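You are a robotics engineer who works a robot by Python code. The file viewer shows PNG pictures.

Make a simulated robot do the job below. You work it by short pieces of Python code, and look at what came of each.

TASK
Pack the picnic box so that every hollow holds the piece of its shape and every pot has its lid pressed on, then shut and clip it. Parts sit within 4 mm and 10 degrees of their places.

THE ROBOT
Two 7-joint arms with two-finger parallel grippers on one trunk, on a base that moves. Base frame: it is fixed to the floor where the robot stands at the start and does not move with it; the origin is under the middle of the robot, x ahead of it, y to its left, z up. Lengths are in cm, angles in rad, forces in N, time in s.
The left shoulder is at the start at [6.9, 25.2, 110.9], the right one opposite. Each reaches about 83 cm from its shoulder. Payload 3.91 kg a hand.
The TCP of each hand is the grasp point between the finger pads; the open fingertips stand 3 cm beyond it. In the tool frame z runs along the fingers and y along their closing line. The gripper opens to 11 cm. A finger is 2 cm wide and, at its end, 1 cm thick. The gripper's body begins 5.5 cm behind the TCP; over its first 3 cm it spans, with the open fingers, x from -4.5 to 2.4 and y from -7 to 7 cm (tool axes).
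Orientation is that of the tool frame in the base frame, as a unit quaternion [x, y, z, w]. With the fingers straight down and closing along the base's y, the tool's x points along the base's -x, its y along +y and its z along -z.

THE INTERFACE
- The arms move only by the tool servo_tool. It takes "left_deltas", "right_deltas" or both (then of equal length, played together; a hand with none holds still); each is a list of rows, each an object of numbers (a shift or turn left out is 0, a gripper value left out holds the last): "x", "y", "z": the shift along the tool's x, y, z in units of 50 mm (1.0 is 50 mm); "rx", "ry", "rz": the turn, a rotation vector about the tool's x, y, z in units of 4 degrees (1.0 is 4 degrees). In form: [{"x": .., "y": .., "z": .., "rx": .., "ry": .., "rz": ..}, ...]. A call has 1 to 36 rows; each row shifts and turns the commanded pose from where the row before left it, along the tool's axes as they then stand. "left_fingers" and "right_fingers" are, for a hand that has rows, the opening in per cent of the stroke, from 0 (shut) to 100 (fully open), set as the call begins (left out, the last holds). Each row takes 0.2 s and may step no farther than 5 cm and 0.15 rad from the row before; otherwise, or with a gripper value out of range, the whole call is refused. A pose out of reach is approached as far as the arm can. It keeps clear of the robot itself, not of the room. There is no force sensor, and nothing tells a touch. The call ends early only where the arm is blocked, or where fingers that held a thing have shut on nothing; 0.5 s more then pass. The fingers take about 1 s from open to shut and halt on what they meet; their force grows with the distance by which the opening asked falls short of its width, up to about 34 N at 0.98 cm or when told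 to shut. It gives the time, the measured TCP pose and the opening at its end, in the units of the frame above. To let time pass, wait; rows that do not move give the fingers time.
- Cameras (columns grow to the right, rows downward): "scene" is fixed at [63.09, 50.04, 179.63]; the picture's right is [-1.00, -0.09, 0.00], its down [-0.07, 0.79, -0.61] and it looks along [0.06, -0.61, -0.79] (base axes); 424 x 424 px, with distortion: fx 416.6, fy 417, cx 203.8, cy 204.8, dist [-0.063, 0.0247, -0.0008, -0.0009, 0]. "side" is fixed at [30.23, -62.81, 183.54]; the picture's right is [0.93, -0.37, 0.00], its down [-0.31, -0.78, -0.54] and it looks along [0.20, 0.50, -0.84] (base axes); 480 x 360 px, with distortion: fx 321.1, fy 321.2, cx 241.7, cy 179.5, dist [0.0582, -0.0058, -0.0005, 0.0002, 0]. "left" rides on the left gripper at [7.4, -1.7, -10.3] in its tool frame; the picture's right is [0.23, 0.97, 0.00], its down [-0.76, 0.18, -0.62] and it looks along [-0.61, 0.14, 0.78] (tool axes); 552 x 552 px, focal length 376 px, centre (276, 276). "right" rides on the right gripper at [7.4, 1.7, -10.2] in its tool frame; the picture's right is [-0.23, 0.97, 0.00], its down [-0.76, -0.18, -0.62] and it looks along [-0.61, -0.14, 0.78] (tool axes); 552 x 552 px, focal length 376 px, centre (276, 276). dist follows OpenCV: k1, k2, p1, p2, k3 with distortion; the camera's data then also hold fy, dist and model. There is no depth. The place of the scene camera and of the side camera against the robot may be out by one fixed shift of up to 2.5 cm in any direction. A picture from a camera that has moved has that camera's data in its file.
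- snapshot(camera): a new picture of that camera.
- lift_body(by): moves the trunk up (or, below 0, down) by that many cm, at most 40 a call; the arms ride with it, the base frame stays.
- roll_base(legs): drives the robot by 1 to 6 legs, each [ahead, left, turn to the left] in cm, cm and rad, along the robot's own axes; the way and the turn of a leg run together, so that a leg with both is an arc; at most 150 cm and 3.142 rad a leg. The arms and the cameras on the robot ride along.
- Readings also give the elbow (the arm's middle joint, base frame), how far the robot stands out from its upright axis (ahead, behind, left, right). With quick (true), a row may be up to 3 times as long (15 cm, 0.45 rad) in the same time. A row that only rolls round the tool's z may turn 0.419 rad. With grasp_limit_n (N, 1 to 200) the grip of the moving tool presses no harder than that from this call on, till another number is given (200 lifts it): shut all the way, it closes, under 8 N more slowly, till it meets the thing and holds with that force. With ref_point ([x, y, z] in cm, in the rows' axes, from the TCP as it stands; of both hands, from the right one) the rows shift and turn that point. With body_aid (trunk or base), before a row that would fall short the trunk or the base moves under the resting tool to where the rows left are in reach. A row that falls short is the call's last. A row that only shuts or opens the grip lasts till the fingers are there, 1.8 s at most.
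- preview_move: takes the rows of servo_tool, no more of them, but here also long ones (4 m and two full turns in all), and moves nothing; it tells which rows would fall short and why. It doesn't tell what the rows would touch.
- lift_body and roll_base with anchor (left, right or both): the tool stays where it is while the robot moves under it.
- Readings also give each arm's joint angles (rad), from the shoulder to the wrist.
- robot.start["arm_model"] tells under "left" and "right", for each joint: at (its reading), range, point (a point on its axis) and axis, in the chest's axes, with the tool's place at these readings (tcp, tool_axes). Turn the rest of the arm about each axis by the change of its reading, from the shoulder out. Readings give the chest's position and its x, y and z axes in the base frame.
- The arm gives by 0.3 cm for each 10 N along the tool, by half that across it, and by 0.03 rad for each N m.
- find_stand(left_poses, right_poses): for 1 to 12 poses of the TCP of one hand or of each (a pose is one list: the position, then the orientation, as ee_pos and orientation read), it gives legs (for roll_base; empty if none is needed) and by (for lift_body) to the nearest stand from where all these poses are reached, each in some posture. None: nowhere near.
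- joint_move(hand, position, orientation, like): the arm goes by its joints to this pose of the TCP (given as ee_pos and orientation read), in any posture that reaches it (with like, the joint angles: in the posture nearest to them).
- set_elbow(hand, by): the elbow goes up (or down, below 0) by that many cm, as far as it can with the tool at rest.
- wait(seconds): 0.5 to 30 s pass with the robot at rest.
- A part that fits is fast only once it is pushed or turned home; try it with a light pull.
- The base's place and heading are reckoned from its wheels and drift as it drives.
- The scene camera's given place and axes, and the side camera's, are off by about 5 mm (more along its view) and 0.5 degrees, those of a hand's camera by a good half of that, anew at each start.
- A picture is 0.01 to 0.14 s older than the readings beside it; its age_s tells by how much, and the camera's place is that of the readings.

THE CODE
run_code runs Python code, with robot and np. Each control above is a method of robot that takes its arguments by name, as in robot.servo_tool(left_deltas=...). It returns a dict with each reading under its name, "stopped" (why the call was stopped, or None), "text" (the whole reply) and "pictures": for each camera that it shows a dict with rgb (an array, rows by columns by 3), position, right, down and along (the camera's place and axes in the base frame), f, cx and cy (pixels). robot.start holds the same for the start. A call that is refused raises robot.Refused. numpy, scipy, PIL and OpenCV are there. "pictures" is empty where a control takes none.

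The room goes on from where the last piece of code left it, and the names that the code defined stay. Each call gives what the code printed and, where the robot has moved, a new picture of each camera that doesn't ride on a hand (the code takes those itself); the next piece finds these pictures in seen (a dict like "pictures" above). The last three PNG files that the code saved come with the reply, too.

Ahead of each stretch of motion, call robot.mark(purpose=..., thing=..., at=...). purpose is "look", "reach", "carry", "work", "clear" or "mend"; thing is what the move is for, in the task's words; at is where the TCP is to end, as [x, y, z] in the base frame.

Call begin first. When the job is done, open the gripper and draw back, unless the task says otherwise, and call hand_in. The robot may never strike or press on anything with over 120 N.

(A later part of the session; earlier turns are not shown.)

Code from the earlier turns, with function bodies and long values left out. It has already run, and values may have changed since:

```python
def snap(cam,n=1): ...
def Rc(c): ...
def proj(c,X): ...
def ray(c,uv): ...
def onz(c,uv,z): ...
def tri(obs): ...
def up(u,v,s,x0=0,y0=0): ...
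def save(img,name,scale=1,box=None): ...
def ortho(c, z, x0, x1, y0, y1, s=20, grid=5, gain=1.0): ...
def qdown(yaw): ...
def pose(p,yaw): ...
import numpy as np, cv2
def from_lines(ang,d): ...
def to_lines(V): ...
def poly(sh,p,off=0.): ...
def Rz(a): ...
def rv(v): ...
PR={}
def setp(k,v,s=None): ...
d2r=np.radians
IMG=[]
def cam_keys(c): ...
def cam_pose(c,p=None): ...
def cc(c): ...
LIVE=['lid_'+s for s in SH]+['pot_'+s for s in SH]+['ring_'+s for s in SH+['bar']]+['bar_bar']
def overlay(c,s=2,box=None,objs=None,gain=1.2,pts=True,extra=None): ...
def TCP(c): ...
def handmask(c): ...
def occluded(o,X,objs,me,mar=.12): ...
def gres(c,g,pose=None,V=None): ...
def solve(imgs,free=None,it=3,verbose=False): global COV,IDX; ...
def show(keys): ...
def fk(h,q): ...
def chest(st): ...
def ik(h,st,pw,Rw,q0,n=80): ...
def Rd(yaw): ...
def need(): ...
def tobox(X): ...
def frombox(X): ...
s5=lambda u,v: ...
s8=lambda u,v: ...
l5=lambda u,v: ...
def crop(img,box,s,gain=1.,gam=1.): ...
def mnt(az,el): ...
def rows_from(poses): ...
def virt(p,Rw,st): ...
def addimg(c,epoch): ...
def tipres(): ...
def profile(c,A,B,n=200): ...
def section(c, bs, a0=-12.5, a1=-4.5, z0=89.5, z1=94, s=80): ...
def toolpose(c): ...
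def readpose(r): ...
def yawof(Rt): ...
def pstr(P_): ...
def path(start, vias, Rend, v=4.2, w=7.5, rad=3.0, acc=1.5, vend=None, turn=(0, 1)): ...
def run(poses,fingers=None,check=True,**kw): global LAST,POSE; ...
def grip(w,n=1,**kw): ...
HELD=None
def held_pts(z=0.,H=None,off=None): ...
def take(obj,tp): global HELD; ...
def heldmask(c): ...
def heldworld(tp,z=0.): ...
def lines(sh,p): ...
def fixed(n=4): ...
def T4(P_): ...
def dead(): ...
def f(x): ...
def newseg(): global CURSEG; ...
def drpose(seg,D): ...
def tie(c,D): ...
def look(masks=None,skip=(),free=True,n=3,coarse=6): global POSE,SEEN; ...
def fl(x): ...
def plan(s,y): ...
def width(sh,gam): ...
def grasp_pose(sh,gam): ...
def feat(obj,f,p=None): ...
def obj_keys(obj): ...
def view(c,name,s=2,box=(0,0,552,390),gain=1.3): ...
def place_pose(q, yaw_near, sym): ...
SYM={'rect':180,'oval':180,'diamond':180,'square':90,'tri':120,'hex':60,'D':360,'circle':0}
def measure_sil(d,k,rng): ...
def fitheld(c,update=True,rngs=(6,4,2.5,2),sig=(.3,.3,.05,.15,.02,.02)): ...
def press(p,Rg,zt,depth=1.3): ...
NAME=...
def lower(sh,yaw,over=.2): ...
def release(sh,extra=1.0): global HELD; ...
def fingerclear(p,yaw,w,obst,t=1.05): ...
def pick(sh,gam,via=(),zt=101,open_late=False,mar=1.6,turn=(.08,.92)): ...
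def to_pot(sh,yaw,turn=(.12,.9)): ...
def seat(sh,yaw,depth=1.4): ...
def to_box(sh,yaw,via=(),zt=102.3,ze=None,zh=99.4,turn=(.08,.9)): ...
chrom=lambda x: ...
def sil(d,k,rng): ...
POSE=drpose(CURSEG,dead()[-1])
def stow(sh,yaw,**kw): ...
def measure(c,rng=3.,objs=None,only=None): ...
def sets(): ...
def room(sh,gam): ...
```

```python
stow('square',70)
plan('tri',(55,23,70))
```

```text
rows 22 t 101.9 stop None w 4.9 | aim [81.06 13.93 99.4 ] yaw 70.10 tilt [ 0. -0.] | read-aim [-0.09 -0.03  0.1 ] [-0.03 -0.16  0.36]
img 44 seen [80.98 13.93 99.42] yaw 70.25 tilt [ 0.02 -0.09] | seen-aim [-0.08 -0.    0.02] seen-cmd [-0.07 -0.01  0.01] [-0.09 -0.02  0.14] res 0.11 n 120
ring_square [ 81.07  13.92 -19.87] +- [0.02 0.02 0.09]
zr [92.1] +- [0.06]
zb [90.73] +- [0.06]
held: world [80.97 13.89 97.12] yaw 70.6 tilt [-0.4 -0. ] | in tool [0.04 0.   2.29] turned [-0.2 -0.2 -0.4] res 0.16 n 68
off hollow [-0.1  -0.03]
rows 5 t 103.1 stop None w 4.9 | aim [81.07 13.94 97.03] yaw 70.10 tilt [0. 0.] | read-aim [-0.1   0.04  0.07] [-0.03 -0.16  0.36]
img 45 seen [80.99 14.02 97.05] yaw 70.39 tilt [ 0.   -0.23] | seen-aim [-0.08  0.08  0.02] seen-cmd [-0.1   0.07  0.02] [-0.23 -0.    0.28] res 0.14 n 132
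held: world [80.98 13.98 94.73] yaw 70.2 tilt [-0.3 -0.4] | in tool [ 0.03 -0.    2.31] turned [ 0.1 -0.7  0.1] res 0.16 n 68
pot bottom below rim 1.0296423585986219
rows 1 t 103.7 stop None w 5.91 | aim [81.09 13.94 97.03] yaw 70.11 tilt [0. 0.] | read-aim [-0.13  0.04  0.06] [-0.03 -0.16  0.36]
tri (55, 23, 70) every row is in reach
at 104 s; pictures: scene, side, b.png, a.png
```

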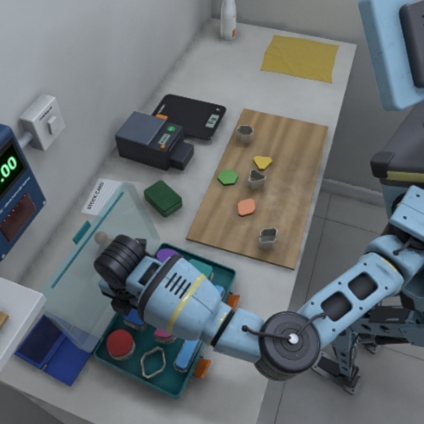

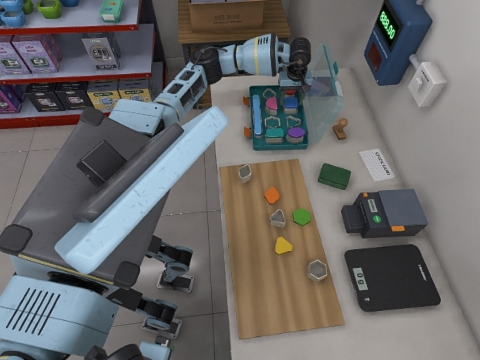

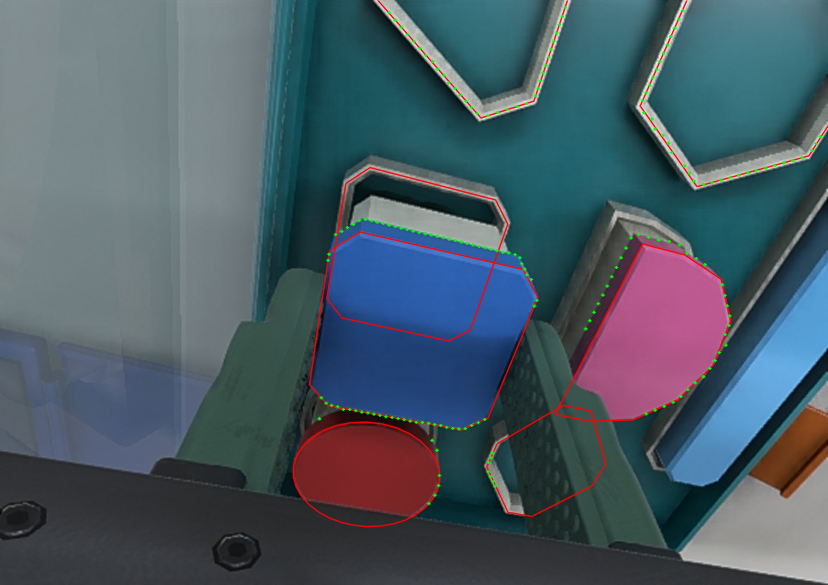

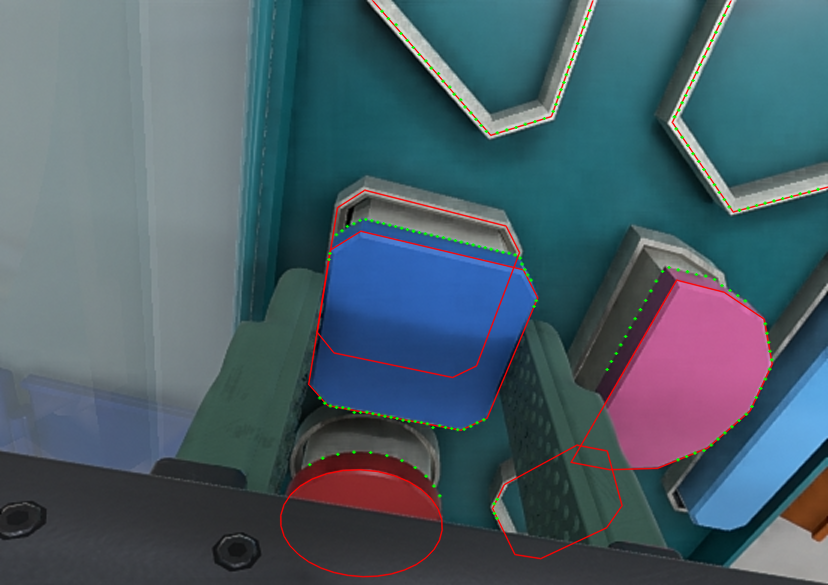

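```python
room('tri',-30)
c=pick('tri',-30,open_late=True)
c=to_pot('tri',23)
```

```text
room 55.128318556605464 [(4.66, 'pot_hex'), (5.04, 'pot_tri')]
rows 19 t 107.8 stop None w 5.91 | aim [ 54.32 -35.87  98.3 ] yaw 55.13 tilt [-0. -0.] | read-aim [-0.04 -0.1   0.03] [-0.1  -0.05  0.31]
img 46 seen [ 54.23 -35.94  98.33] yaw 55.23 tilt [-0.   -0.19] | seen-aim [-0.09 -0.07  0.03] seen-cmd [-0.09 -0.07  0.02] [-0.18  0.01  0.11] res 0.15 n 115
lid_tri [ 53.99 -35.63  85.12] +- [0.01 0.01 0.09]
zb [90.74] +- [0.06]
rows 5 t 109.1 stop None w 6.52 | aim [ 54.32 -35.86  93.87] yaw 55.12 tilt [-0. -0.] | read-aim [ 0.1   0.05 -0.06] [-0.1  -0.05  0.32]
rows 1 t 110.0 stop None w 4.83 | aim [ 54.32 -35.86  93.87] yaw 55.12 tilt [-0. -0.] | read-aim [ 0.1   0.04 -0.06] [-0.1  -0.05  0.32]
img 47 seen [ 54.37 -35.84  93.86] yaw 55.17 tilt [ 0.   -0.08] | seen-aim [ 0.05  0.02 -0.02] seen-cmd [ 0.02  0.   -0.01] [-0.08 -0.    0.05] res 0.00 n 0
held: world [ 54.05 -35.6   91.57] yaw 85.6 tilt [ 0. -0.] | in tool [-0.01  0.4   2.28] turned [-0.  -0.  -0.5] res 0.22 n 68
rows 9 t 112.2 stop None w 4.83 | aim [ 56.21 -27.97  99.36] yaw 22.11 tilt [-0. -0.] | read-aim [ 0.03  0.1  -0.07] [ 0.04 -0.22  0.15]
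img 48 seen [ 56.15 -27.88  99.37] yaw 22.18 tilt [0.02 0.12] | seen-aim [-0.06  0.09  0.02] seen-cmd [-0.06  0.09  0.02] [ 0.12 -0.02  0.07] res 0.15 n 37
pot_tri [ 56.07 -27.59  52.55] +- [0.01 0.01 0.09]
held: world [ 55.99 -27.52  97.09] yaw 53.5 tilt [0.8 0.4] | in tool [0.02 0.39 2.28] turned [-0.8  0.2 -0.8] res 0.22 n 68
at 112 s; pictures: scene, side, b.png, a.png
```

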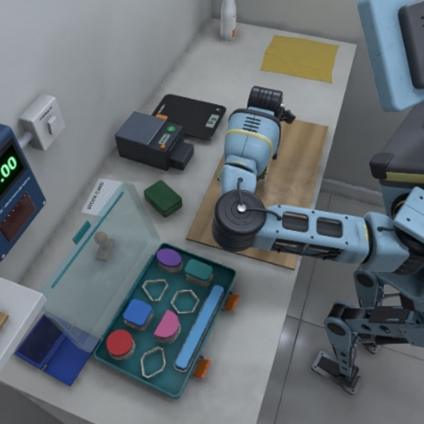

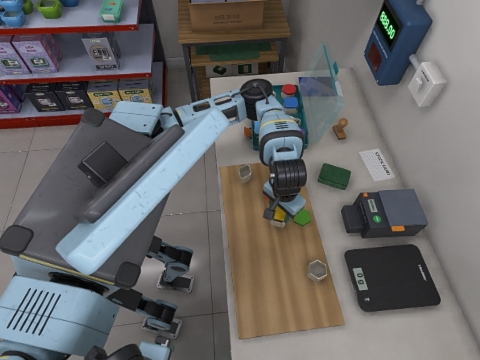

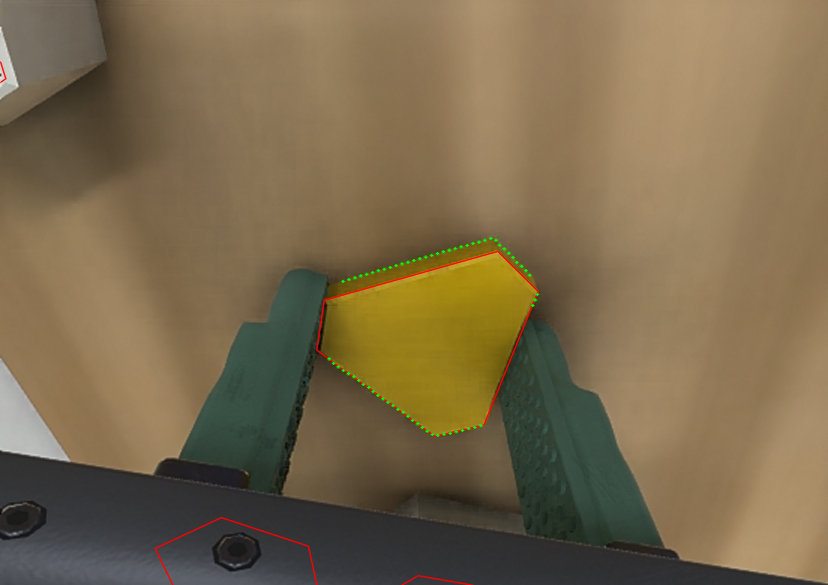

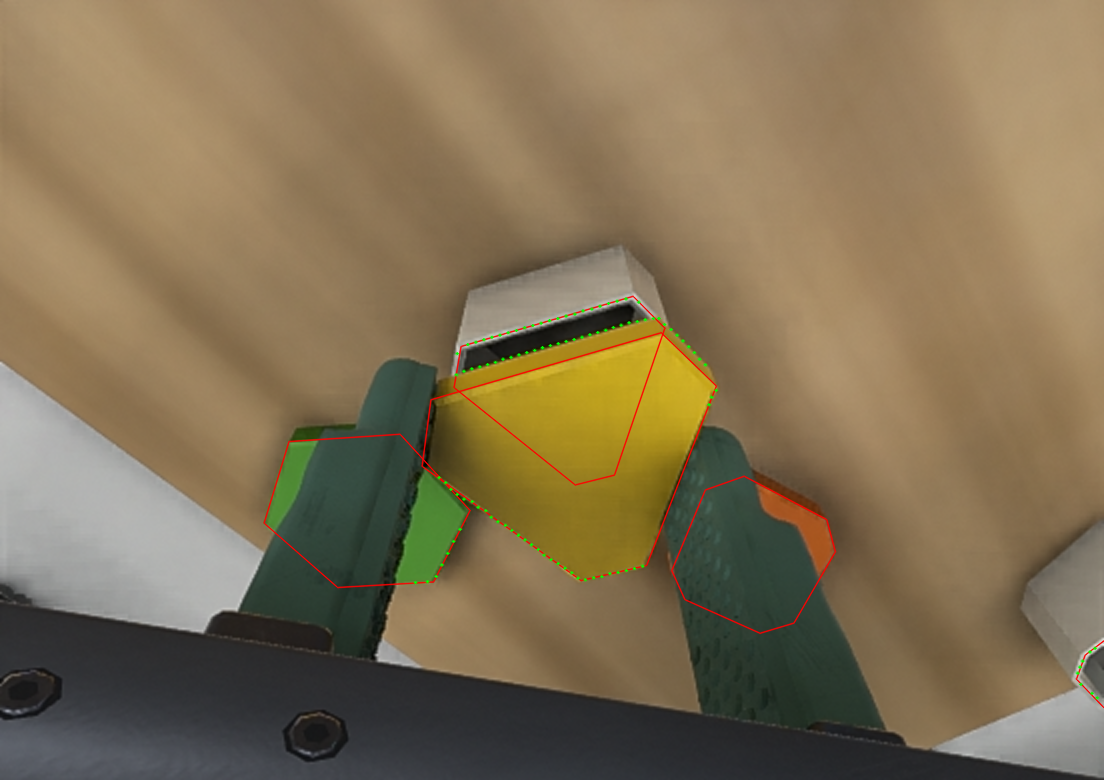

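```python
c=seat('tri',23)
```

```text
rows 7 t 113.8 stop None w 4.83 | aim [ 56.21 -27.97  95.75] yaw 22.09 tilt [0. 0.] | read-aim [-0.05 -0.06  0.86] [-0.09 -0.13  0.17]
img 49 seen [ 56.1  -28.07  96.69] yaw 22.24 tilt [ 0.1  -0.08] | seen-aim [-0.12 -0.1   0.93] seen-cmd [-0.13 -0.07  0.94] [-0.08 -0.1   0.15] res 0.08 n 14
held: world [ 55.97 -27.67  94.34] yaw 52.8 tilt [ 0.5 -0.3] | in tool [-0.03  0.42  2.34] turned [-0.4 -0.3 -0.1] res 0.17 n 67
SUNK 0.49
rows 4 t 115.0 stop None w 4.83 | aim [ 56.23 -28.    98.3 ] yaw 22.09 tilt [-0. -0.] | read-aim [0.09 0.   0.01] [ 0.13 -0.09  0.17]
img 50 seen [ 56.23 -27.96  98.29] yaw 22.14 tilt [-0.03  0.05] | seen-aim [-0.    0.04 -0.01] seen-cmd [-0.    0.04 -0.  ] [0.05 0.03 0.05] res 0.13 n 9
held: world [ 56.1  -27.55  95.93] yaw 53.1 tilt [0.8 0.2] | in tool [-0.04  0.43  2.36] turned [-0.7 -0.  -0.5] res 0.12 n 68
at 115 s; pictures: scene, side, b.png, a.png
```

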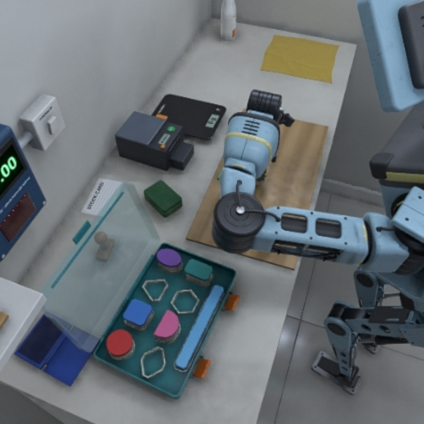

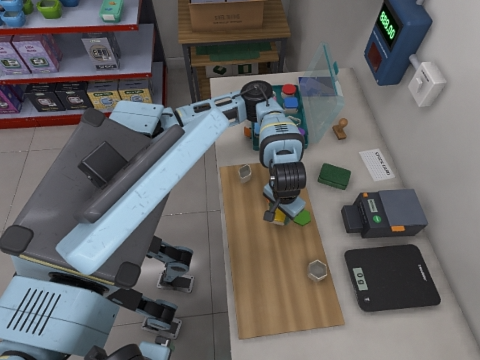

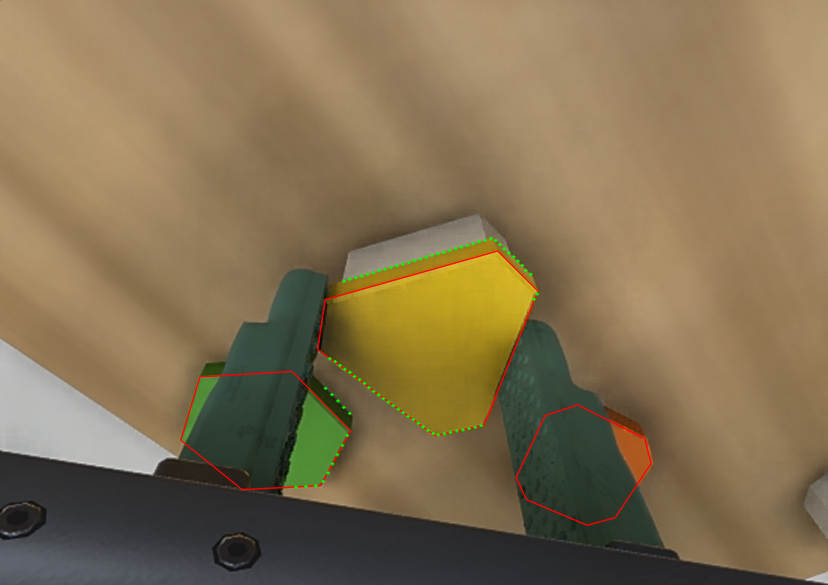

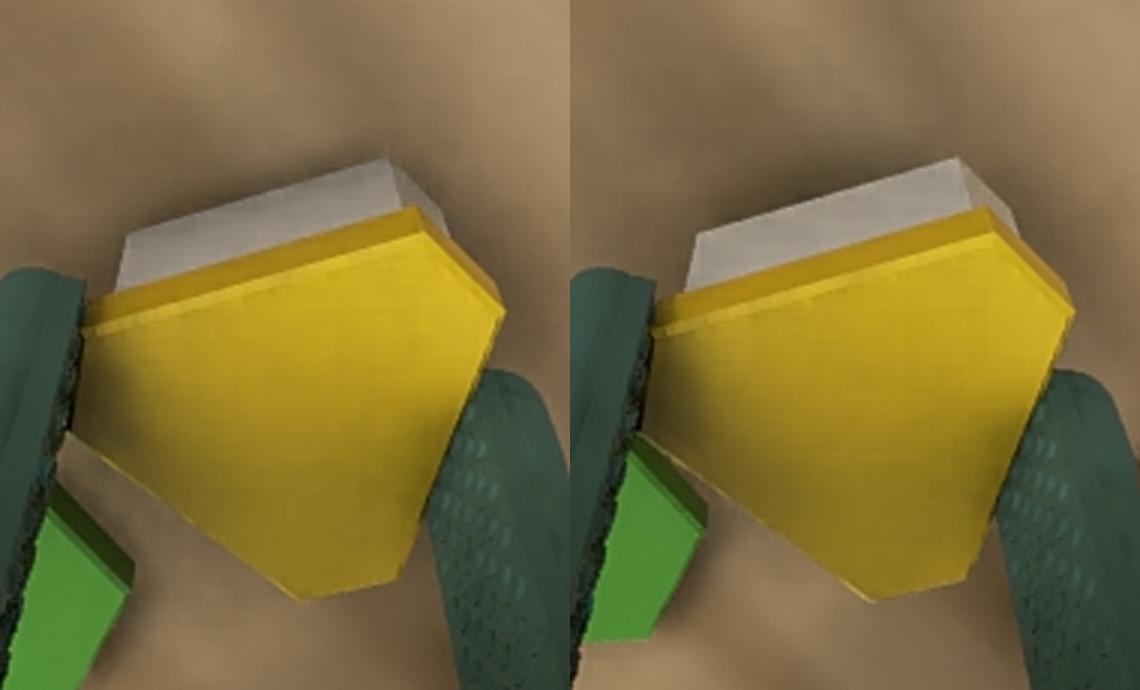

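```python
stow('tri',70)
plan('hex',(70,64,70)); plan('hex',(10,4,10)); plan('diamond',(23,11,34))
```

```text
rows 16 t 118.6 stop None w 4.83 | aim [78.94  6.78 99.4 ] yaw 69.15 tilt [ 0. -0.] | read-aim [-0.1   0.01 -0.02] [-0.03 -0.16  0.08]
img 51 seen [78.84  6.79 99.41] yaw 69.14 tilt [ 0.04 -0.08] | seen-aim [-0.1   0.    0.01] seen-cmd [-0.1  -0.    0.01] [-0.08 -0.03 -0.01] res 0.10 n 130
ring_tri [ 78.56   6.98 -19.74] +- [0.02 0.02 0.11]
zr [92.09] +- [0.06]
zb [90.73] +- [0.06]
held: world [78.45  6.94 97.12] yaw 99.7 tilt [0.3 0.2] | in tool [-0.01  0.42  2.29] turned [ 0.4 -0.2  0.4] res 0.10 n 69
off hollow [-0.11 -0.03]
rows 5 t 119.9 stop None w 4.83 | aim [78.95  6.79 97.02] yaw 69.15 tilt [0. 0.] | read-aim [-0.18 -0.08  0.01] [-0.03 -0.16  0.08]
img 52 seen [78.87  6.76 97.02] yaw 69.11 tilt [ 0.03 -0.16] | seen-aim [-0.08 -0.03 -0.  ] seen-cmd [-0.11 -0.03 -0.  ] [-0.16 -0.02 -0.04] res 0.07 n 134
held: world [78.49  6.9  94.75] yaw 99.6 tilt [0.2 0.1] | in tool [-0.    0.41  2.27] turned [ 0.5 -0.2  0.4] res 0.15 n 69
pot bottom below rim 1.0538951387608364
rows 1 t 120.5 stop None w 5.84 | aim [78.98  6.79 97.02] yaw 69.15 tilt [0. 0.] | read-aim [-0.21 -0.08 -0.  ] [-0.03 -0.16  0.08]
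hex (70, 64, 70) every row is in reach
hex (10, 4, 10) every row is in reach
diamond (23, 11, 34) every row is in reach
at 121 s; pictures: scene, side, b.png, a.png
```

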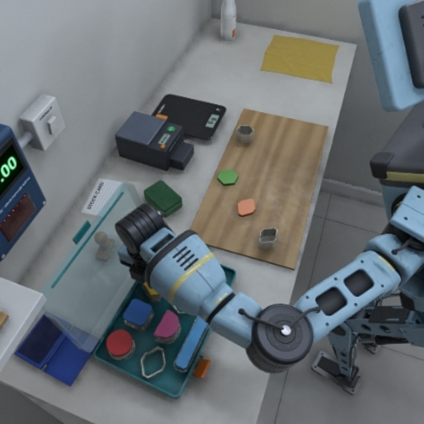

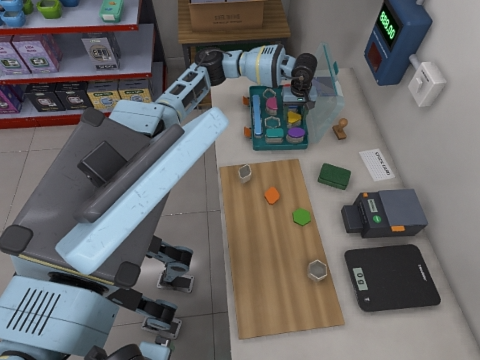

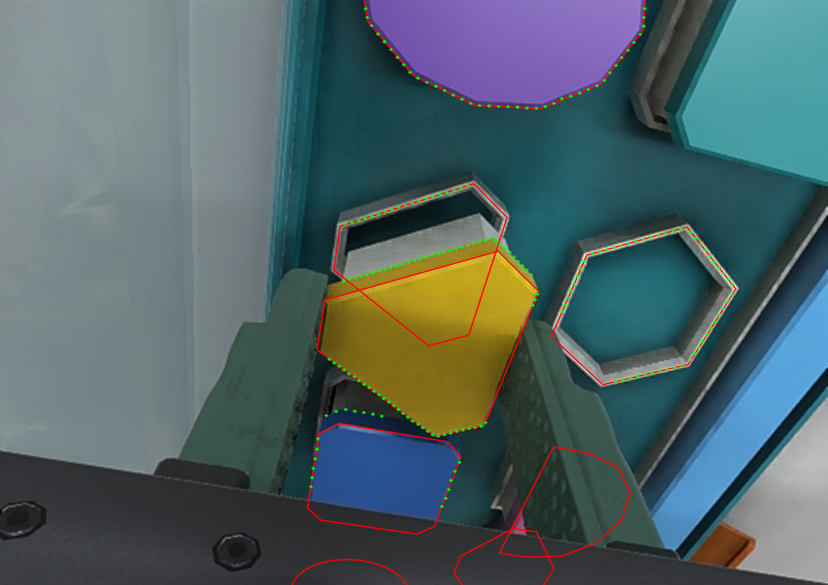

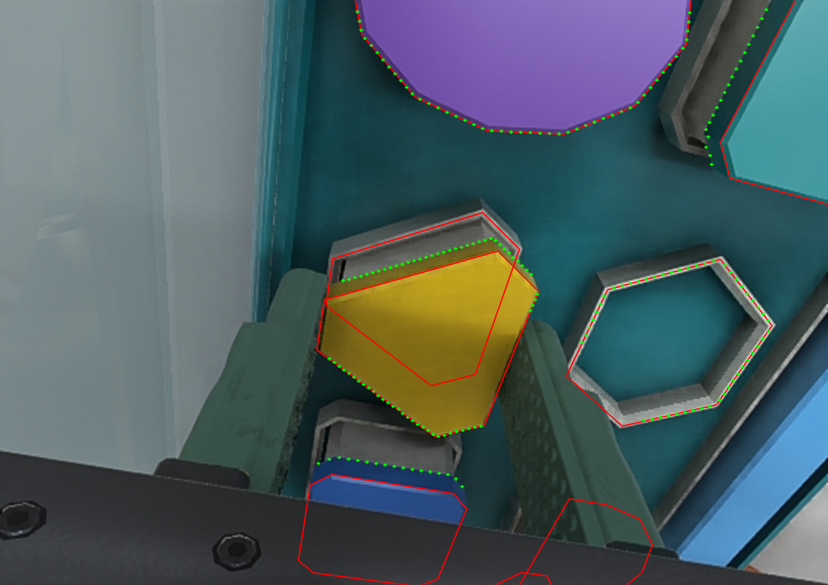

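```python
gam=90-np.degrees(PR['s_diamond'][0]); room('diamond',gam)
c=pick('diamond',gam,open_late=True,turn=(.2,.92))
c=to_pot('diamond',11)
```

```text
room 23.555648285669363 [(4.58, 'lid_hex'), (5.36, 'pot_diamond')]
rows 14 t 123.8 stop None w 5.84 | aim [ 58.29 -18.81  98.3 ] yaw 23.56 tilt [-0. -0.] | read-aim [-0.06 -0.16 -0.07] [ 0.14 -0.09  0.1 ]
img 53 seen [ 58.2  -18.95  98.24] yaw 23.58 tilt [-0.01 -0.06] | seen-aim [-0.08 -0.15 -0.06] seen-cmd [-0.08 -0.14 -0.06] [-0.06  0.01  0.03] res 0.19 n 131
lid_diamond [ 58.29 -18.8  -30.07] +- [0.01 0.01 0.09]
zb [90.73] +- [0.06]
rows 5 t 125.1 stop None w 6.23 | aim [ 58.29 -18.8   93.87] yaw 23.53 tilt [-0.  0.] | read-aim [ 0.   -0.08  0.14] [ 0.14 -0.09  0.12]
rows 1 t 126.2 stop None w 4.56 | aim [ 58.29 -18.8   93.87] yaw 23.53 tilt [-0.  0.] | read-aim [ 0.   -0.09  0.14] [ 0.02 -0.11  0.23]
img 54 seen [ 58.25 -18.84  93.94] yaw 23.58 tilt [ 0.02 -0.08] | seen-aim [-0.04 -0.04  0.07] seen-cmd [-0.06 -0.08  0.05] [-0.08 -0.02  0.05] res 0.16 n 31
held: world [ 58.29 -18.84  91.55] yaw -30.0 tilt [ 0. -0.] | in tool [-0.04 -0.01  2.38] turned [-0. -0. -0.] res 0.16 n 64
rows 9 t 128.4 stop None w 4.56 | aim [52.83 -8.47 99.44] yaw 10.48 tilt [-0.  0.] | read-aim [-0.01 -0.09  0.13] [ 0.24 -0.09  0.08]
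img 55 seen [52.81 -8.51 99.47] yaw 10.51 tilt [0.02 0.08] | seen-aim [-0.02 -0.04  0.03] seen-cmd [-0.02 -0.03  0.03] [ 0.07 -0.02  0.03] res 0.00 n 0
pot_diamond [ 52.88  -8.47 -43.15] +- [0.01 0.01 0.09]
held: world [52.85 -8.5  97.05] yaw -43.0 tilt [ 0.5 -0.2] | in tool [-0.04 -0.    2.42] turned [-0.3 -0.2 -0.1] res 0.24 n 64
at 128 s; pictures: scene, side, b.png, a.png
```

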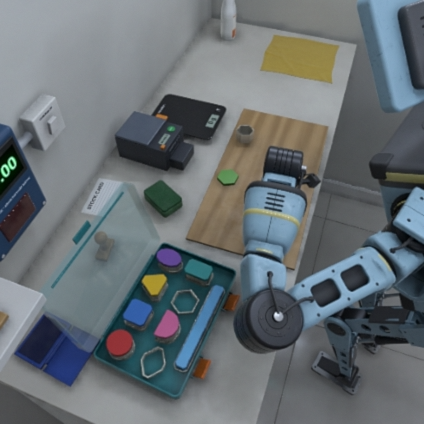

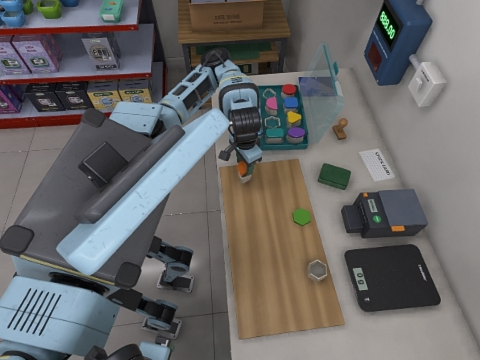

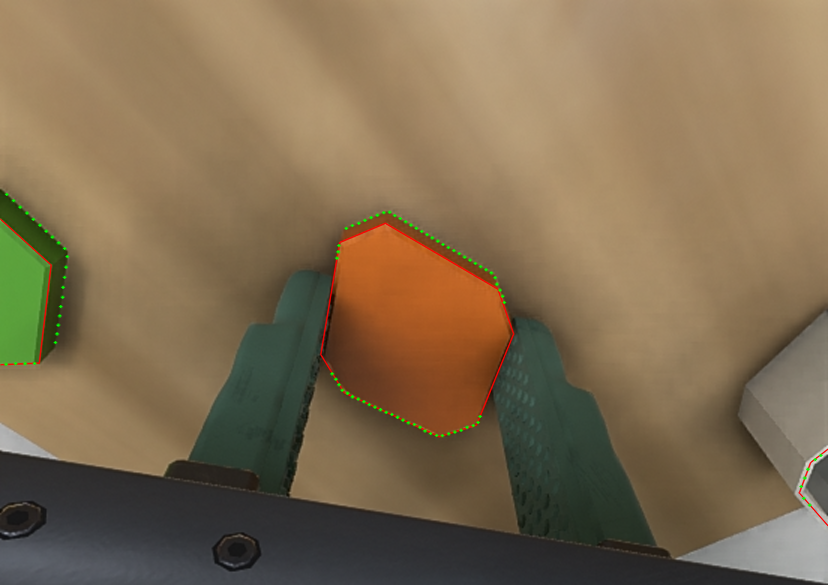

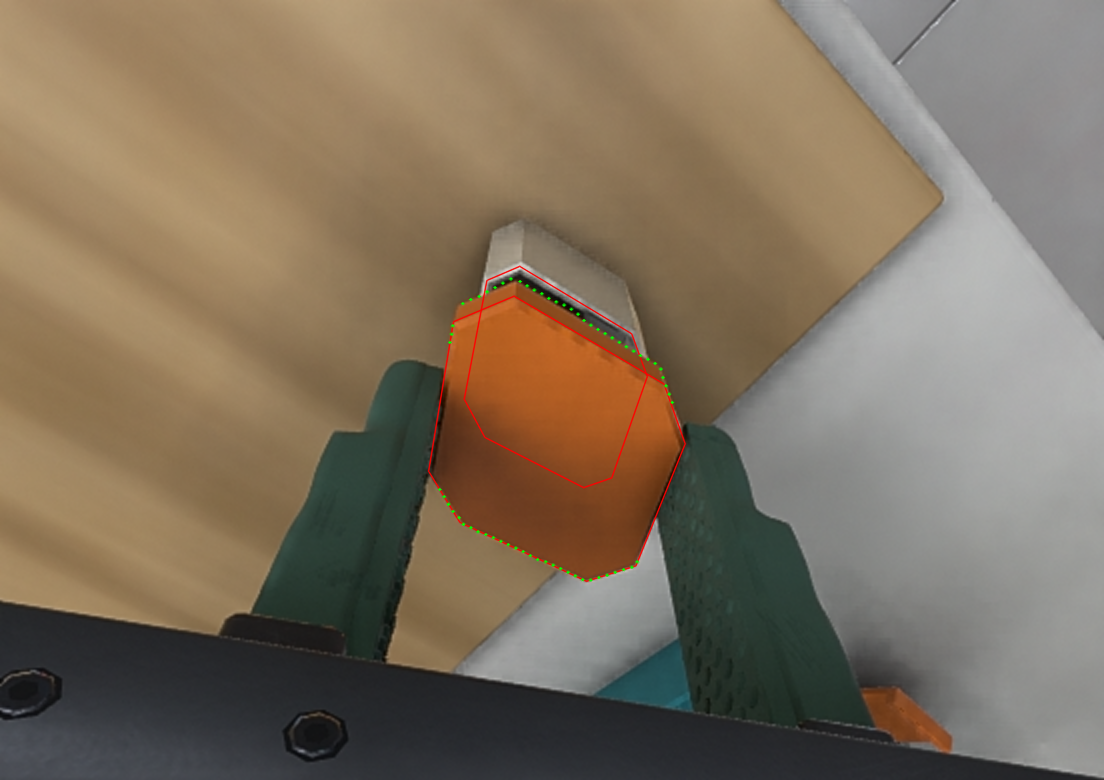

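```python
def potcheck(k,sh):
    q=PR['held_'+sh]; V=poly(sh,PR['s_'+sh],0); V=np.c_[V,np.full(len(V),-3.6)]@Rz(q[2]).T+q[[0,1,3]]
    return overlay(k,3,(190,90,380,320),objs=[],pts=False,extra=[V],gain=1.3)
def seat(sh,yaw,depth=1.4):
    p,Rg=place_pose(PR['pot_'+sh],yaw,SYM[sh]); zt=HELD['zg']+PR['zb'][0]+PR['hp'][0]
    robot.mark(purpose='work',thing=NAME[sh]+' lid',at=fl(p+[0,0,zt-.5]))
    press(p,Rg,zt,depth)
    ca=look(masks=heldmask,skip=sets()+['pot_'+sh],free=False); fitheld(ca,update=False); view(ca,'b.png',1.5); A=potcheck(ca,sh)
    sunk=PR['zb'][0]+PR['hp'][0]+PR['hl'][0]-PR['held_'+sh][3]; print('SUNK %.2f'%sunk); assert .3<sunk<.75
    HELD['below']=HELD['zg']+PR['hp'][0]-.51; HELD['h']=3.65
    run(path(POSE,[[*POSE[0][:2],98.3]],POSE[1],acc=.8,vend=1.5))
    c=look(masks=heldmask,skip=sets()+['pot_'+sh]); fitheld(c,sig=(.1,.1,.03,.1,.02,.02))
    save(np.hstack([A,potcheck(c,sh)]),'a.png'); return c
c=seat('diamond',11)
```

```text
rows 7 t 130.1 stop None w 4.56 | aim [52.83 -8.47 95.84] yaw 10.48 tilt [0. 0.] | read-aim [ 0.01 -0.06  0.83] [ 0.16 -0.45  0.3 ]
img 56 seen [52.82 -8.68 96.6 ] yaw 10.68 tilt [0.22 0.01] | seen-aim [-0.02 -0.2   0.76] seen-cmd [-0.02 -0.21  0.77] [ 0.01 -0.22  0.2 ] res 0.00 n 0
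held: world [52.9  -8.66 94.12] yaw -42.5 tilt [1.  0.1] | in tool [-0.07  0.01  2.48] turned [-0.9  0.2 -0.5] res 0.17 n 66
SUNK 0.71
rows 3 t 131.2 stop None w 4.56 | aim [52.84 -8.46 98.3 ] yaw 10.48 tilt [-0.  0.] | read-aim [-0.06 -0.08 -0.18] [ 0.13 -0.22  0.3 ]
img 57 seen [52.83 -8.5  98.27] yaw 10.49 tilt [0.02 0.04] | seen-aim [-0.01 -0.03 -0.03] seen-cmd [-0.01 -0.03 -0.03] [ 0.04 -0.02  0.01] res 0.00 n 0
held: world [52.89 -8.47 95.81] yaw -42.6 tilt [0.8 0.2] | in tool [-0.07  0.01  2.46] turned [-0.7  0.1 -0.6] res 0.14 n 62
at 131 s; pictures: scene, side, b.png, a.png
```

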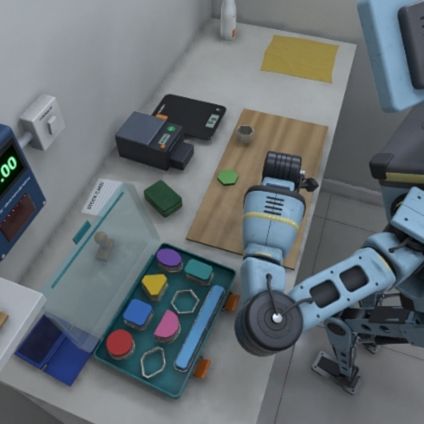

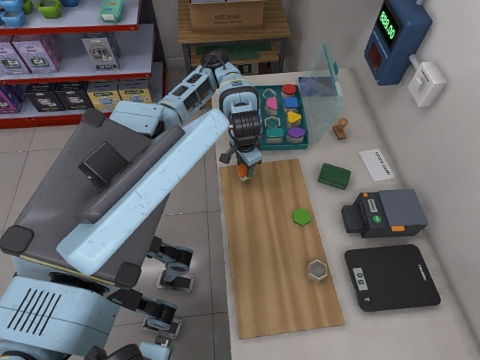

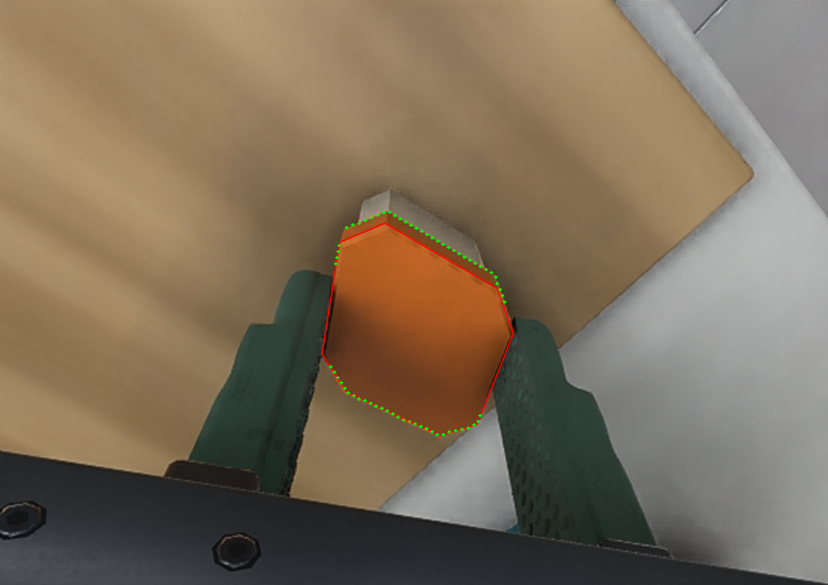

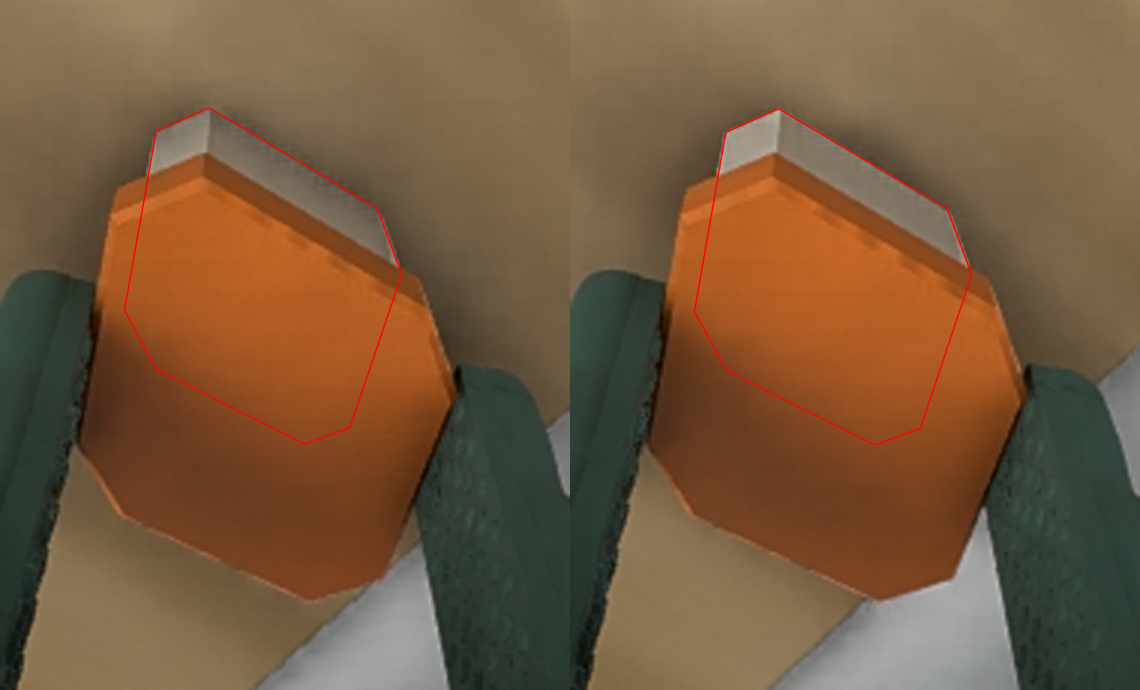

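```python
stow('diamond',34)
```

```text
rows 15 t 134.7 stop None w 4.56 | aim [76.39 23.42 99.4 ] yaw 33.14 tilt [ 0. -0.] | read-aim [ 0.02 -0.15  0.03] [ 0.03 -0.11  0.11]
img 58 seen [76.37 23.32 99.4 ] yaw 33.08 tilt [-0.08 -0.1 ] | seen-aim [-0.02 -0.09  0.  ] seen-cmd [-0.02 -0.09  0.  ] [-0.1   0.08 -0.05] res 0.12 n 107
ring_diamond [ 76.45  23.47 -19.69] +- [0.02 0.02 0.17]
zr [92.1] +- [0.06]
zb [90.73] +- [0.06]
held: world [76.39 23.33 97.06] yaw -20.3 tilt [-0.9  0.5] | in tool [-0.03 -0.    2.34] turned [1.2 0.8 0.4] res 0.20 n 64
off hollow [-0.06 -0.14]
rows 5 t 135.8 stop None w 4.56 | aim [76.4  23.43 97.05] yaw 33.14 tilt [0. 0.] | read-aim [-0.13  0.05  0.13] [ 0.03 -0.11  0.11]
img 59 seen [76.32 23.37 97.13] yaw 33.17 tilt [ 0.12 -0.08] | seen-aim [-0.07 -0.05  0.08] seen-cmd [-0.08 -0.08  0.08] [-0.08 -0.12  0.03] res 0.11 n 110
held: world [76.37 23.37 94.74] yaw -20.1 tilt [ 0.  -0.3] | in tool [-0.04 -0.02  2.38] turned [ 0.7 -0.2  0.2] res 0.24 n 64
pot bottom below rim 0.9669172443130378
rows 1 t 136.6 stop None w 5.52 | aim [76.4  23.45 97.05] yaw 33.14 tilt [0. 0.] | read-aim [-0.07 -0.02 -0.06] [ 0.03 -0.11  0.11]
at 137 s; pictures: scene, side, b.png, a.png
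```

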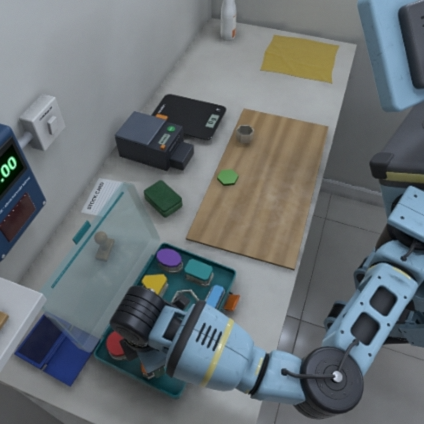

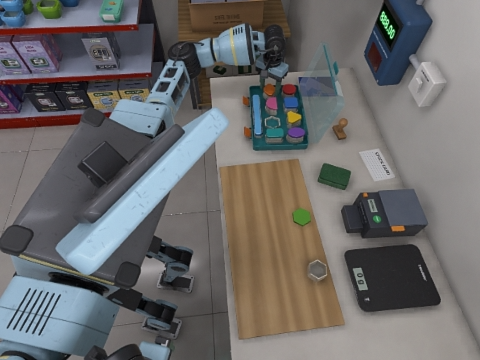

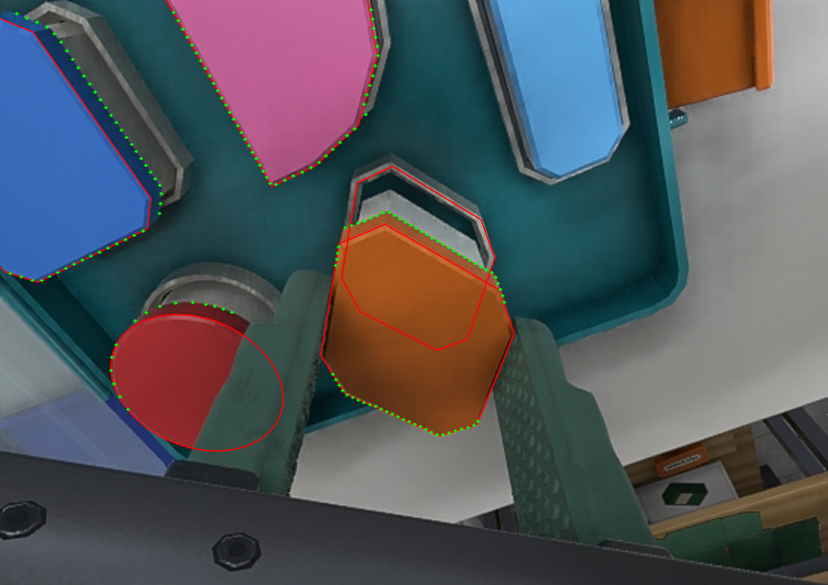

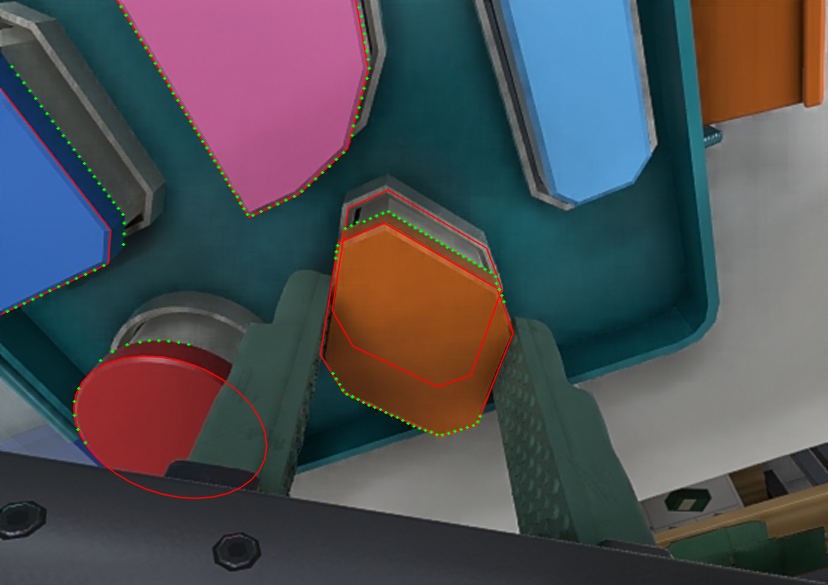

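```python
c=pick('hex',-30,open_late=True)
c=to_pot('hex',4)
F1,F2=fixed(10)
```

```text
rows 18 t 140.6 stop None w 5.52 | aim [ 63.68 -29.16  98.3 ] yaw 10.11 tilt [-0. -0.] | read-aim [ 0.01 -0.06 -0.15] [-0.11 -0.01  0.11]
img 60 seen [ 63.58 -29.2   98.22] yaw 10.07 tilt [-0.08 -0.07] | seen-aim [-0.09 -0.04 -0.08] seen-cmd [-0.09 -0.04 -0.07] [-0.07  0.08 -0.03] res 0.13 n 53
lid_hex [ 63.68 -29.16  40.12] +- [0.01 0.01 0.11]
zb [90.73] +- [0.06]
rows 5 t 141.9 stop None w 6.85 | aim [ 63.68 -29.16  93.87] yaw 10.12 tilt [-0. -0.] | read-aim [ 0.07 -0.03  0.07] [-0.11 -0.01  0.09]
rows 1 t 142.9 stop None w 5.19 | aim [ 63.68 -29.16  93.87] yaw 10.12 tilt [-0. -0.] | read-aim [ 0.06 -0.03  0.06] [-0.11 -0.01  0.09]
img 61 seen [ 63.72 -29.14  93.89] yaw 10.12 tilt [-0.07 -0.04] | seen-aim [0.04 0.03 0.01] seen-cmd [ 0.01  0.01 -0.01] [-0.04  0.07 -0.  ] res 0.00 n 0
held: world [ 63.66 -29.12  91.49] yaw 40.4 tilt [0.  0.1] | in tool [0.05 0.03 2.39] turned [-0.   0.1 -0.3] res 0.16 n 69
rows 10 t 145.3 stop None w 5.19 | aim [ 59.43 -46.02  99.39] yaw 3.32 tilt [-0. -0.] | read-aim [ 0.03 -0.05  0.13] [ 0.11  0.   -0.  ]
img 62 seen [ 59.41 -46.03  99.42] yaw 3.25 tilt [-0.07  0.03] | seen-aim [-0.02 -0.01  0.03] seen-cmd [-0.02 -0.01  0.03] [ 0.03  0.07 -0.07] res 0.00 n 0
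pot_hex [ 59.37 -45.99  33.65] +- [0.02 0.01 0.14]
held: world [ 59.33 -46.03  97.06] yaw 32.9 tilt [-0.4 -0.2] | in tool [0.08 0.   2.36] turned [ 0.6 -0.2  0.7] res 0.11 n 71
at 145 s; pictures: scene, side, b.png, a.png
```

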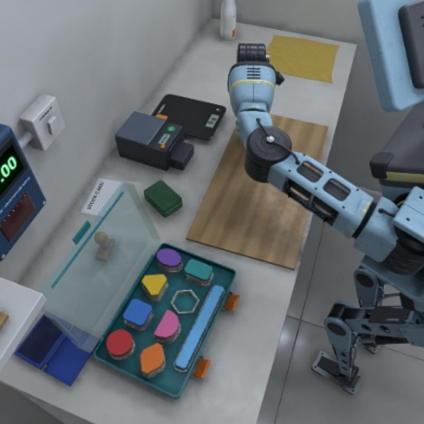

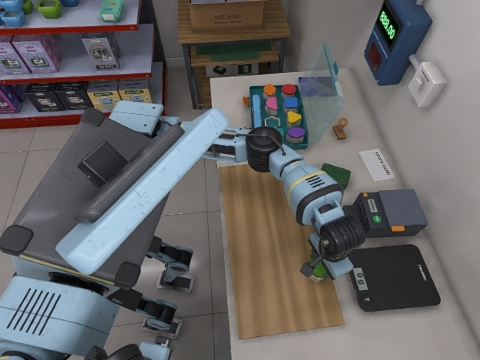

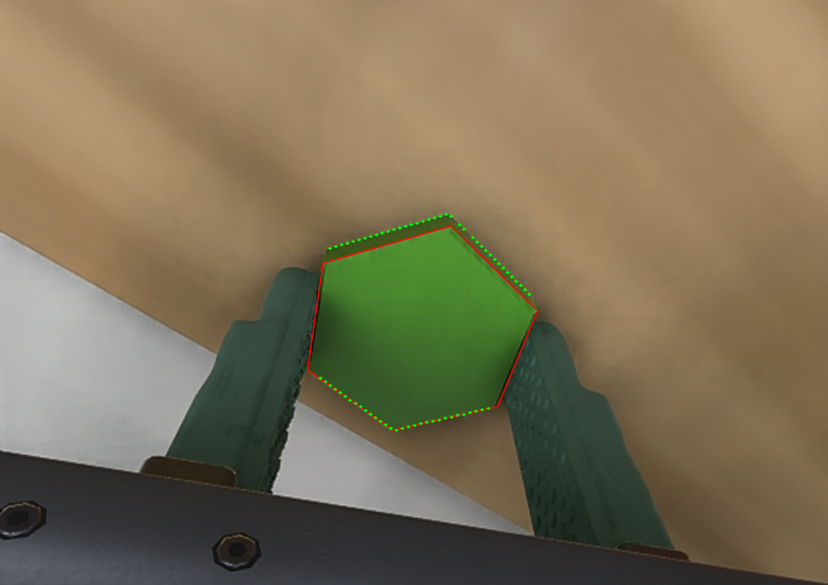

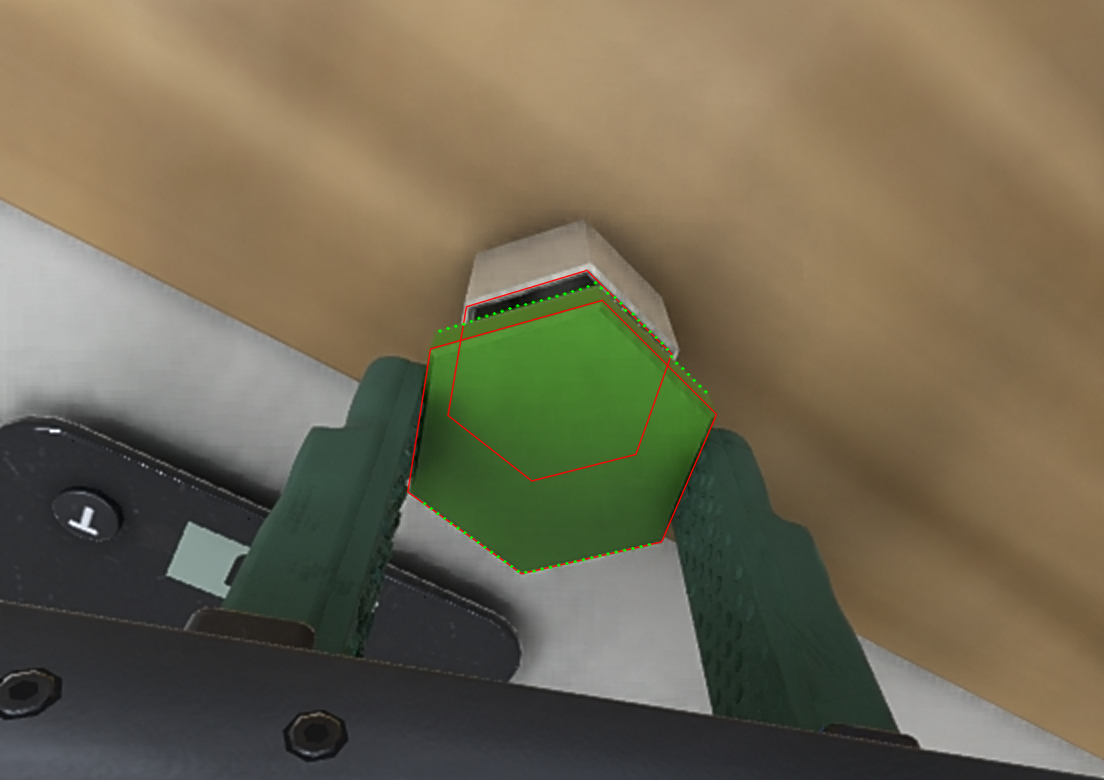

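```python
c['masks']=[c['masks'][0]+[0,9]]
for rng in(4,3,2.5):
    measure(c,rng); solve.c=1; solve(IMG,it=2)
SEEN=toolpose(c); POSE=drpose(CURSEG,dead()[-1]); print(pstr(SEEN),pstr(POSE),c['rms'],sum(len(g['k']) for g in c['obs'])); show(['pot_hex'])
assert np.abs(SEEN[0]-POSE[0]).max()<.2
HELD['p'][:2]=[.065,0]; HELD['R']=Rz(d2r(.3))@HELD['R']
SEEN=(POSE[0]+1.7*(SEEN[0]-POSE[0]),SEEN[1])
c=seat('hex',4)
```

```text
[ 59.48 -46.07  99.42] yaw 3.22 tilt [-0.03  0.02] [ 59.43 -46.02  99.39] yaw 3.32 tilt [-0.  0.] 0.13066306333385466 27
pot_hex [ 59.37 -45.99  33.71] +- [0.02 0.01 0.12]
rows 7 t 147.0 stop None w 5.19 | aim [ 59.43 -45.99  95.79] yaw 3.69 tilt [0. 0.] | read-aim [0.01 0.03 0.91] [-0.11 -0.23  0.21]
img 63 seen [ 59.35 -46.    96.62] yaw 3.66 tilt [-0.01 -0.09] | seen-aim [-0.08 -0.01  0.83] seen-cmd [-0.05 -0.04  0.84] [-0.09  0.01 -0.03] res 0.00 n 0
held: world [ 59.32 -45.99  94.19] yaw 33.6 tilt [-0.5 -0.2] | in tool [0.03 0.01 2.43] turned [ 0.5 -0.2  0.1] res 0.09 n 71
SUNK 0.65
rows 4 t 148.3 stop None w 5.19 | aim [ 59.4  -45.96  98.3 ] yaw 3.69 tilt [-0. -0.] | read-aim [ 0.16 -0.02  0.02] [0.23 0.01 0.1 ]
img 64 seen [ 59.4  -45.94  98.3 ] yaw 3.67 tilt [-0.06  0.04] | seen-aim [-0.    0.02  0.  ] seen-cmd [0.   0.02 0.  ] [ 0.04  0.06 -0.02] res 0.00 n 0
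held: world [ 59.36 -45.93  95.89] yaw 33.5 tilt [-0.3 -0. ] | in tool [0.04 0.01 2.41] turned [ 0.4 -0.1  0.2] res 0.08 n 71
at 148 s; pictures: scene, side, b.png, a.png
```

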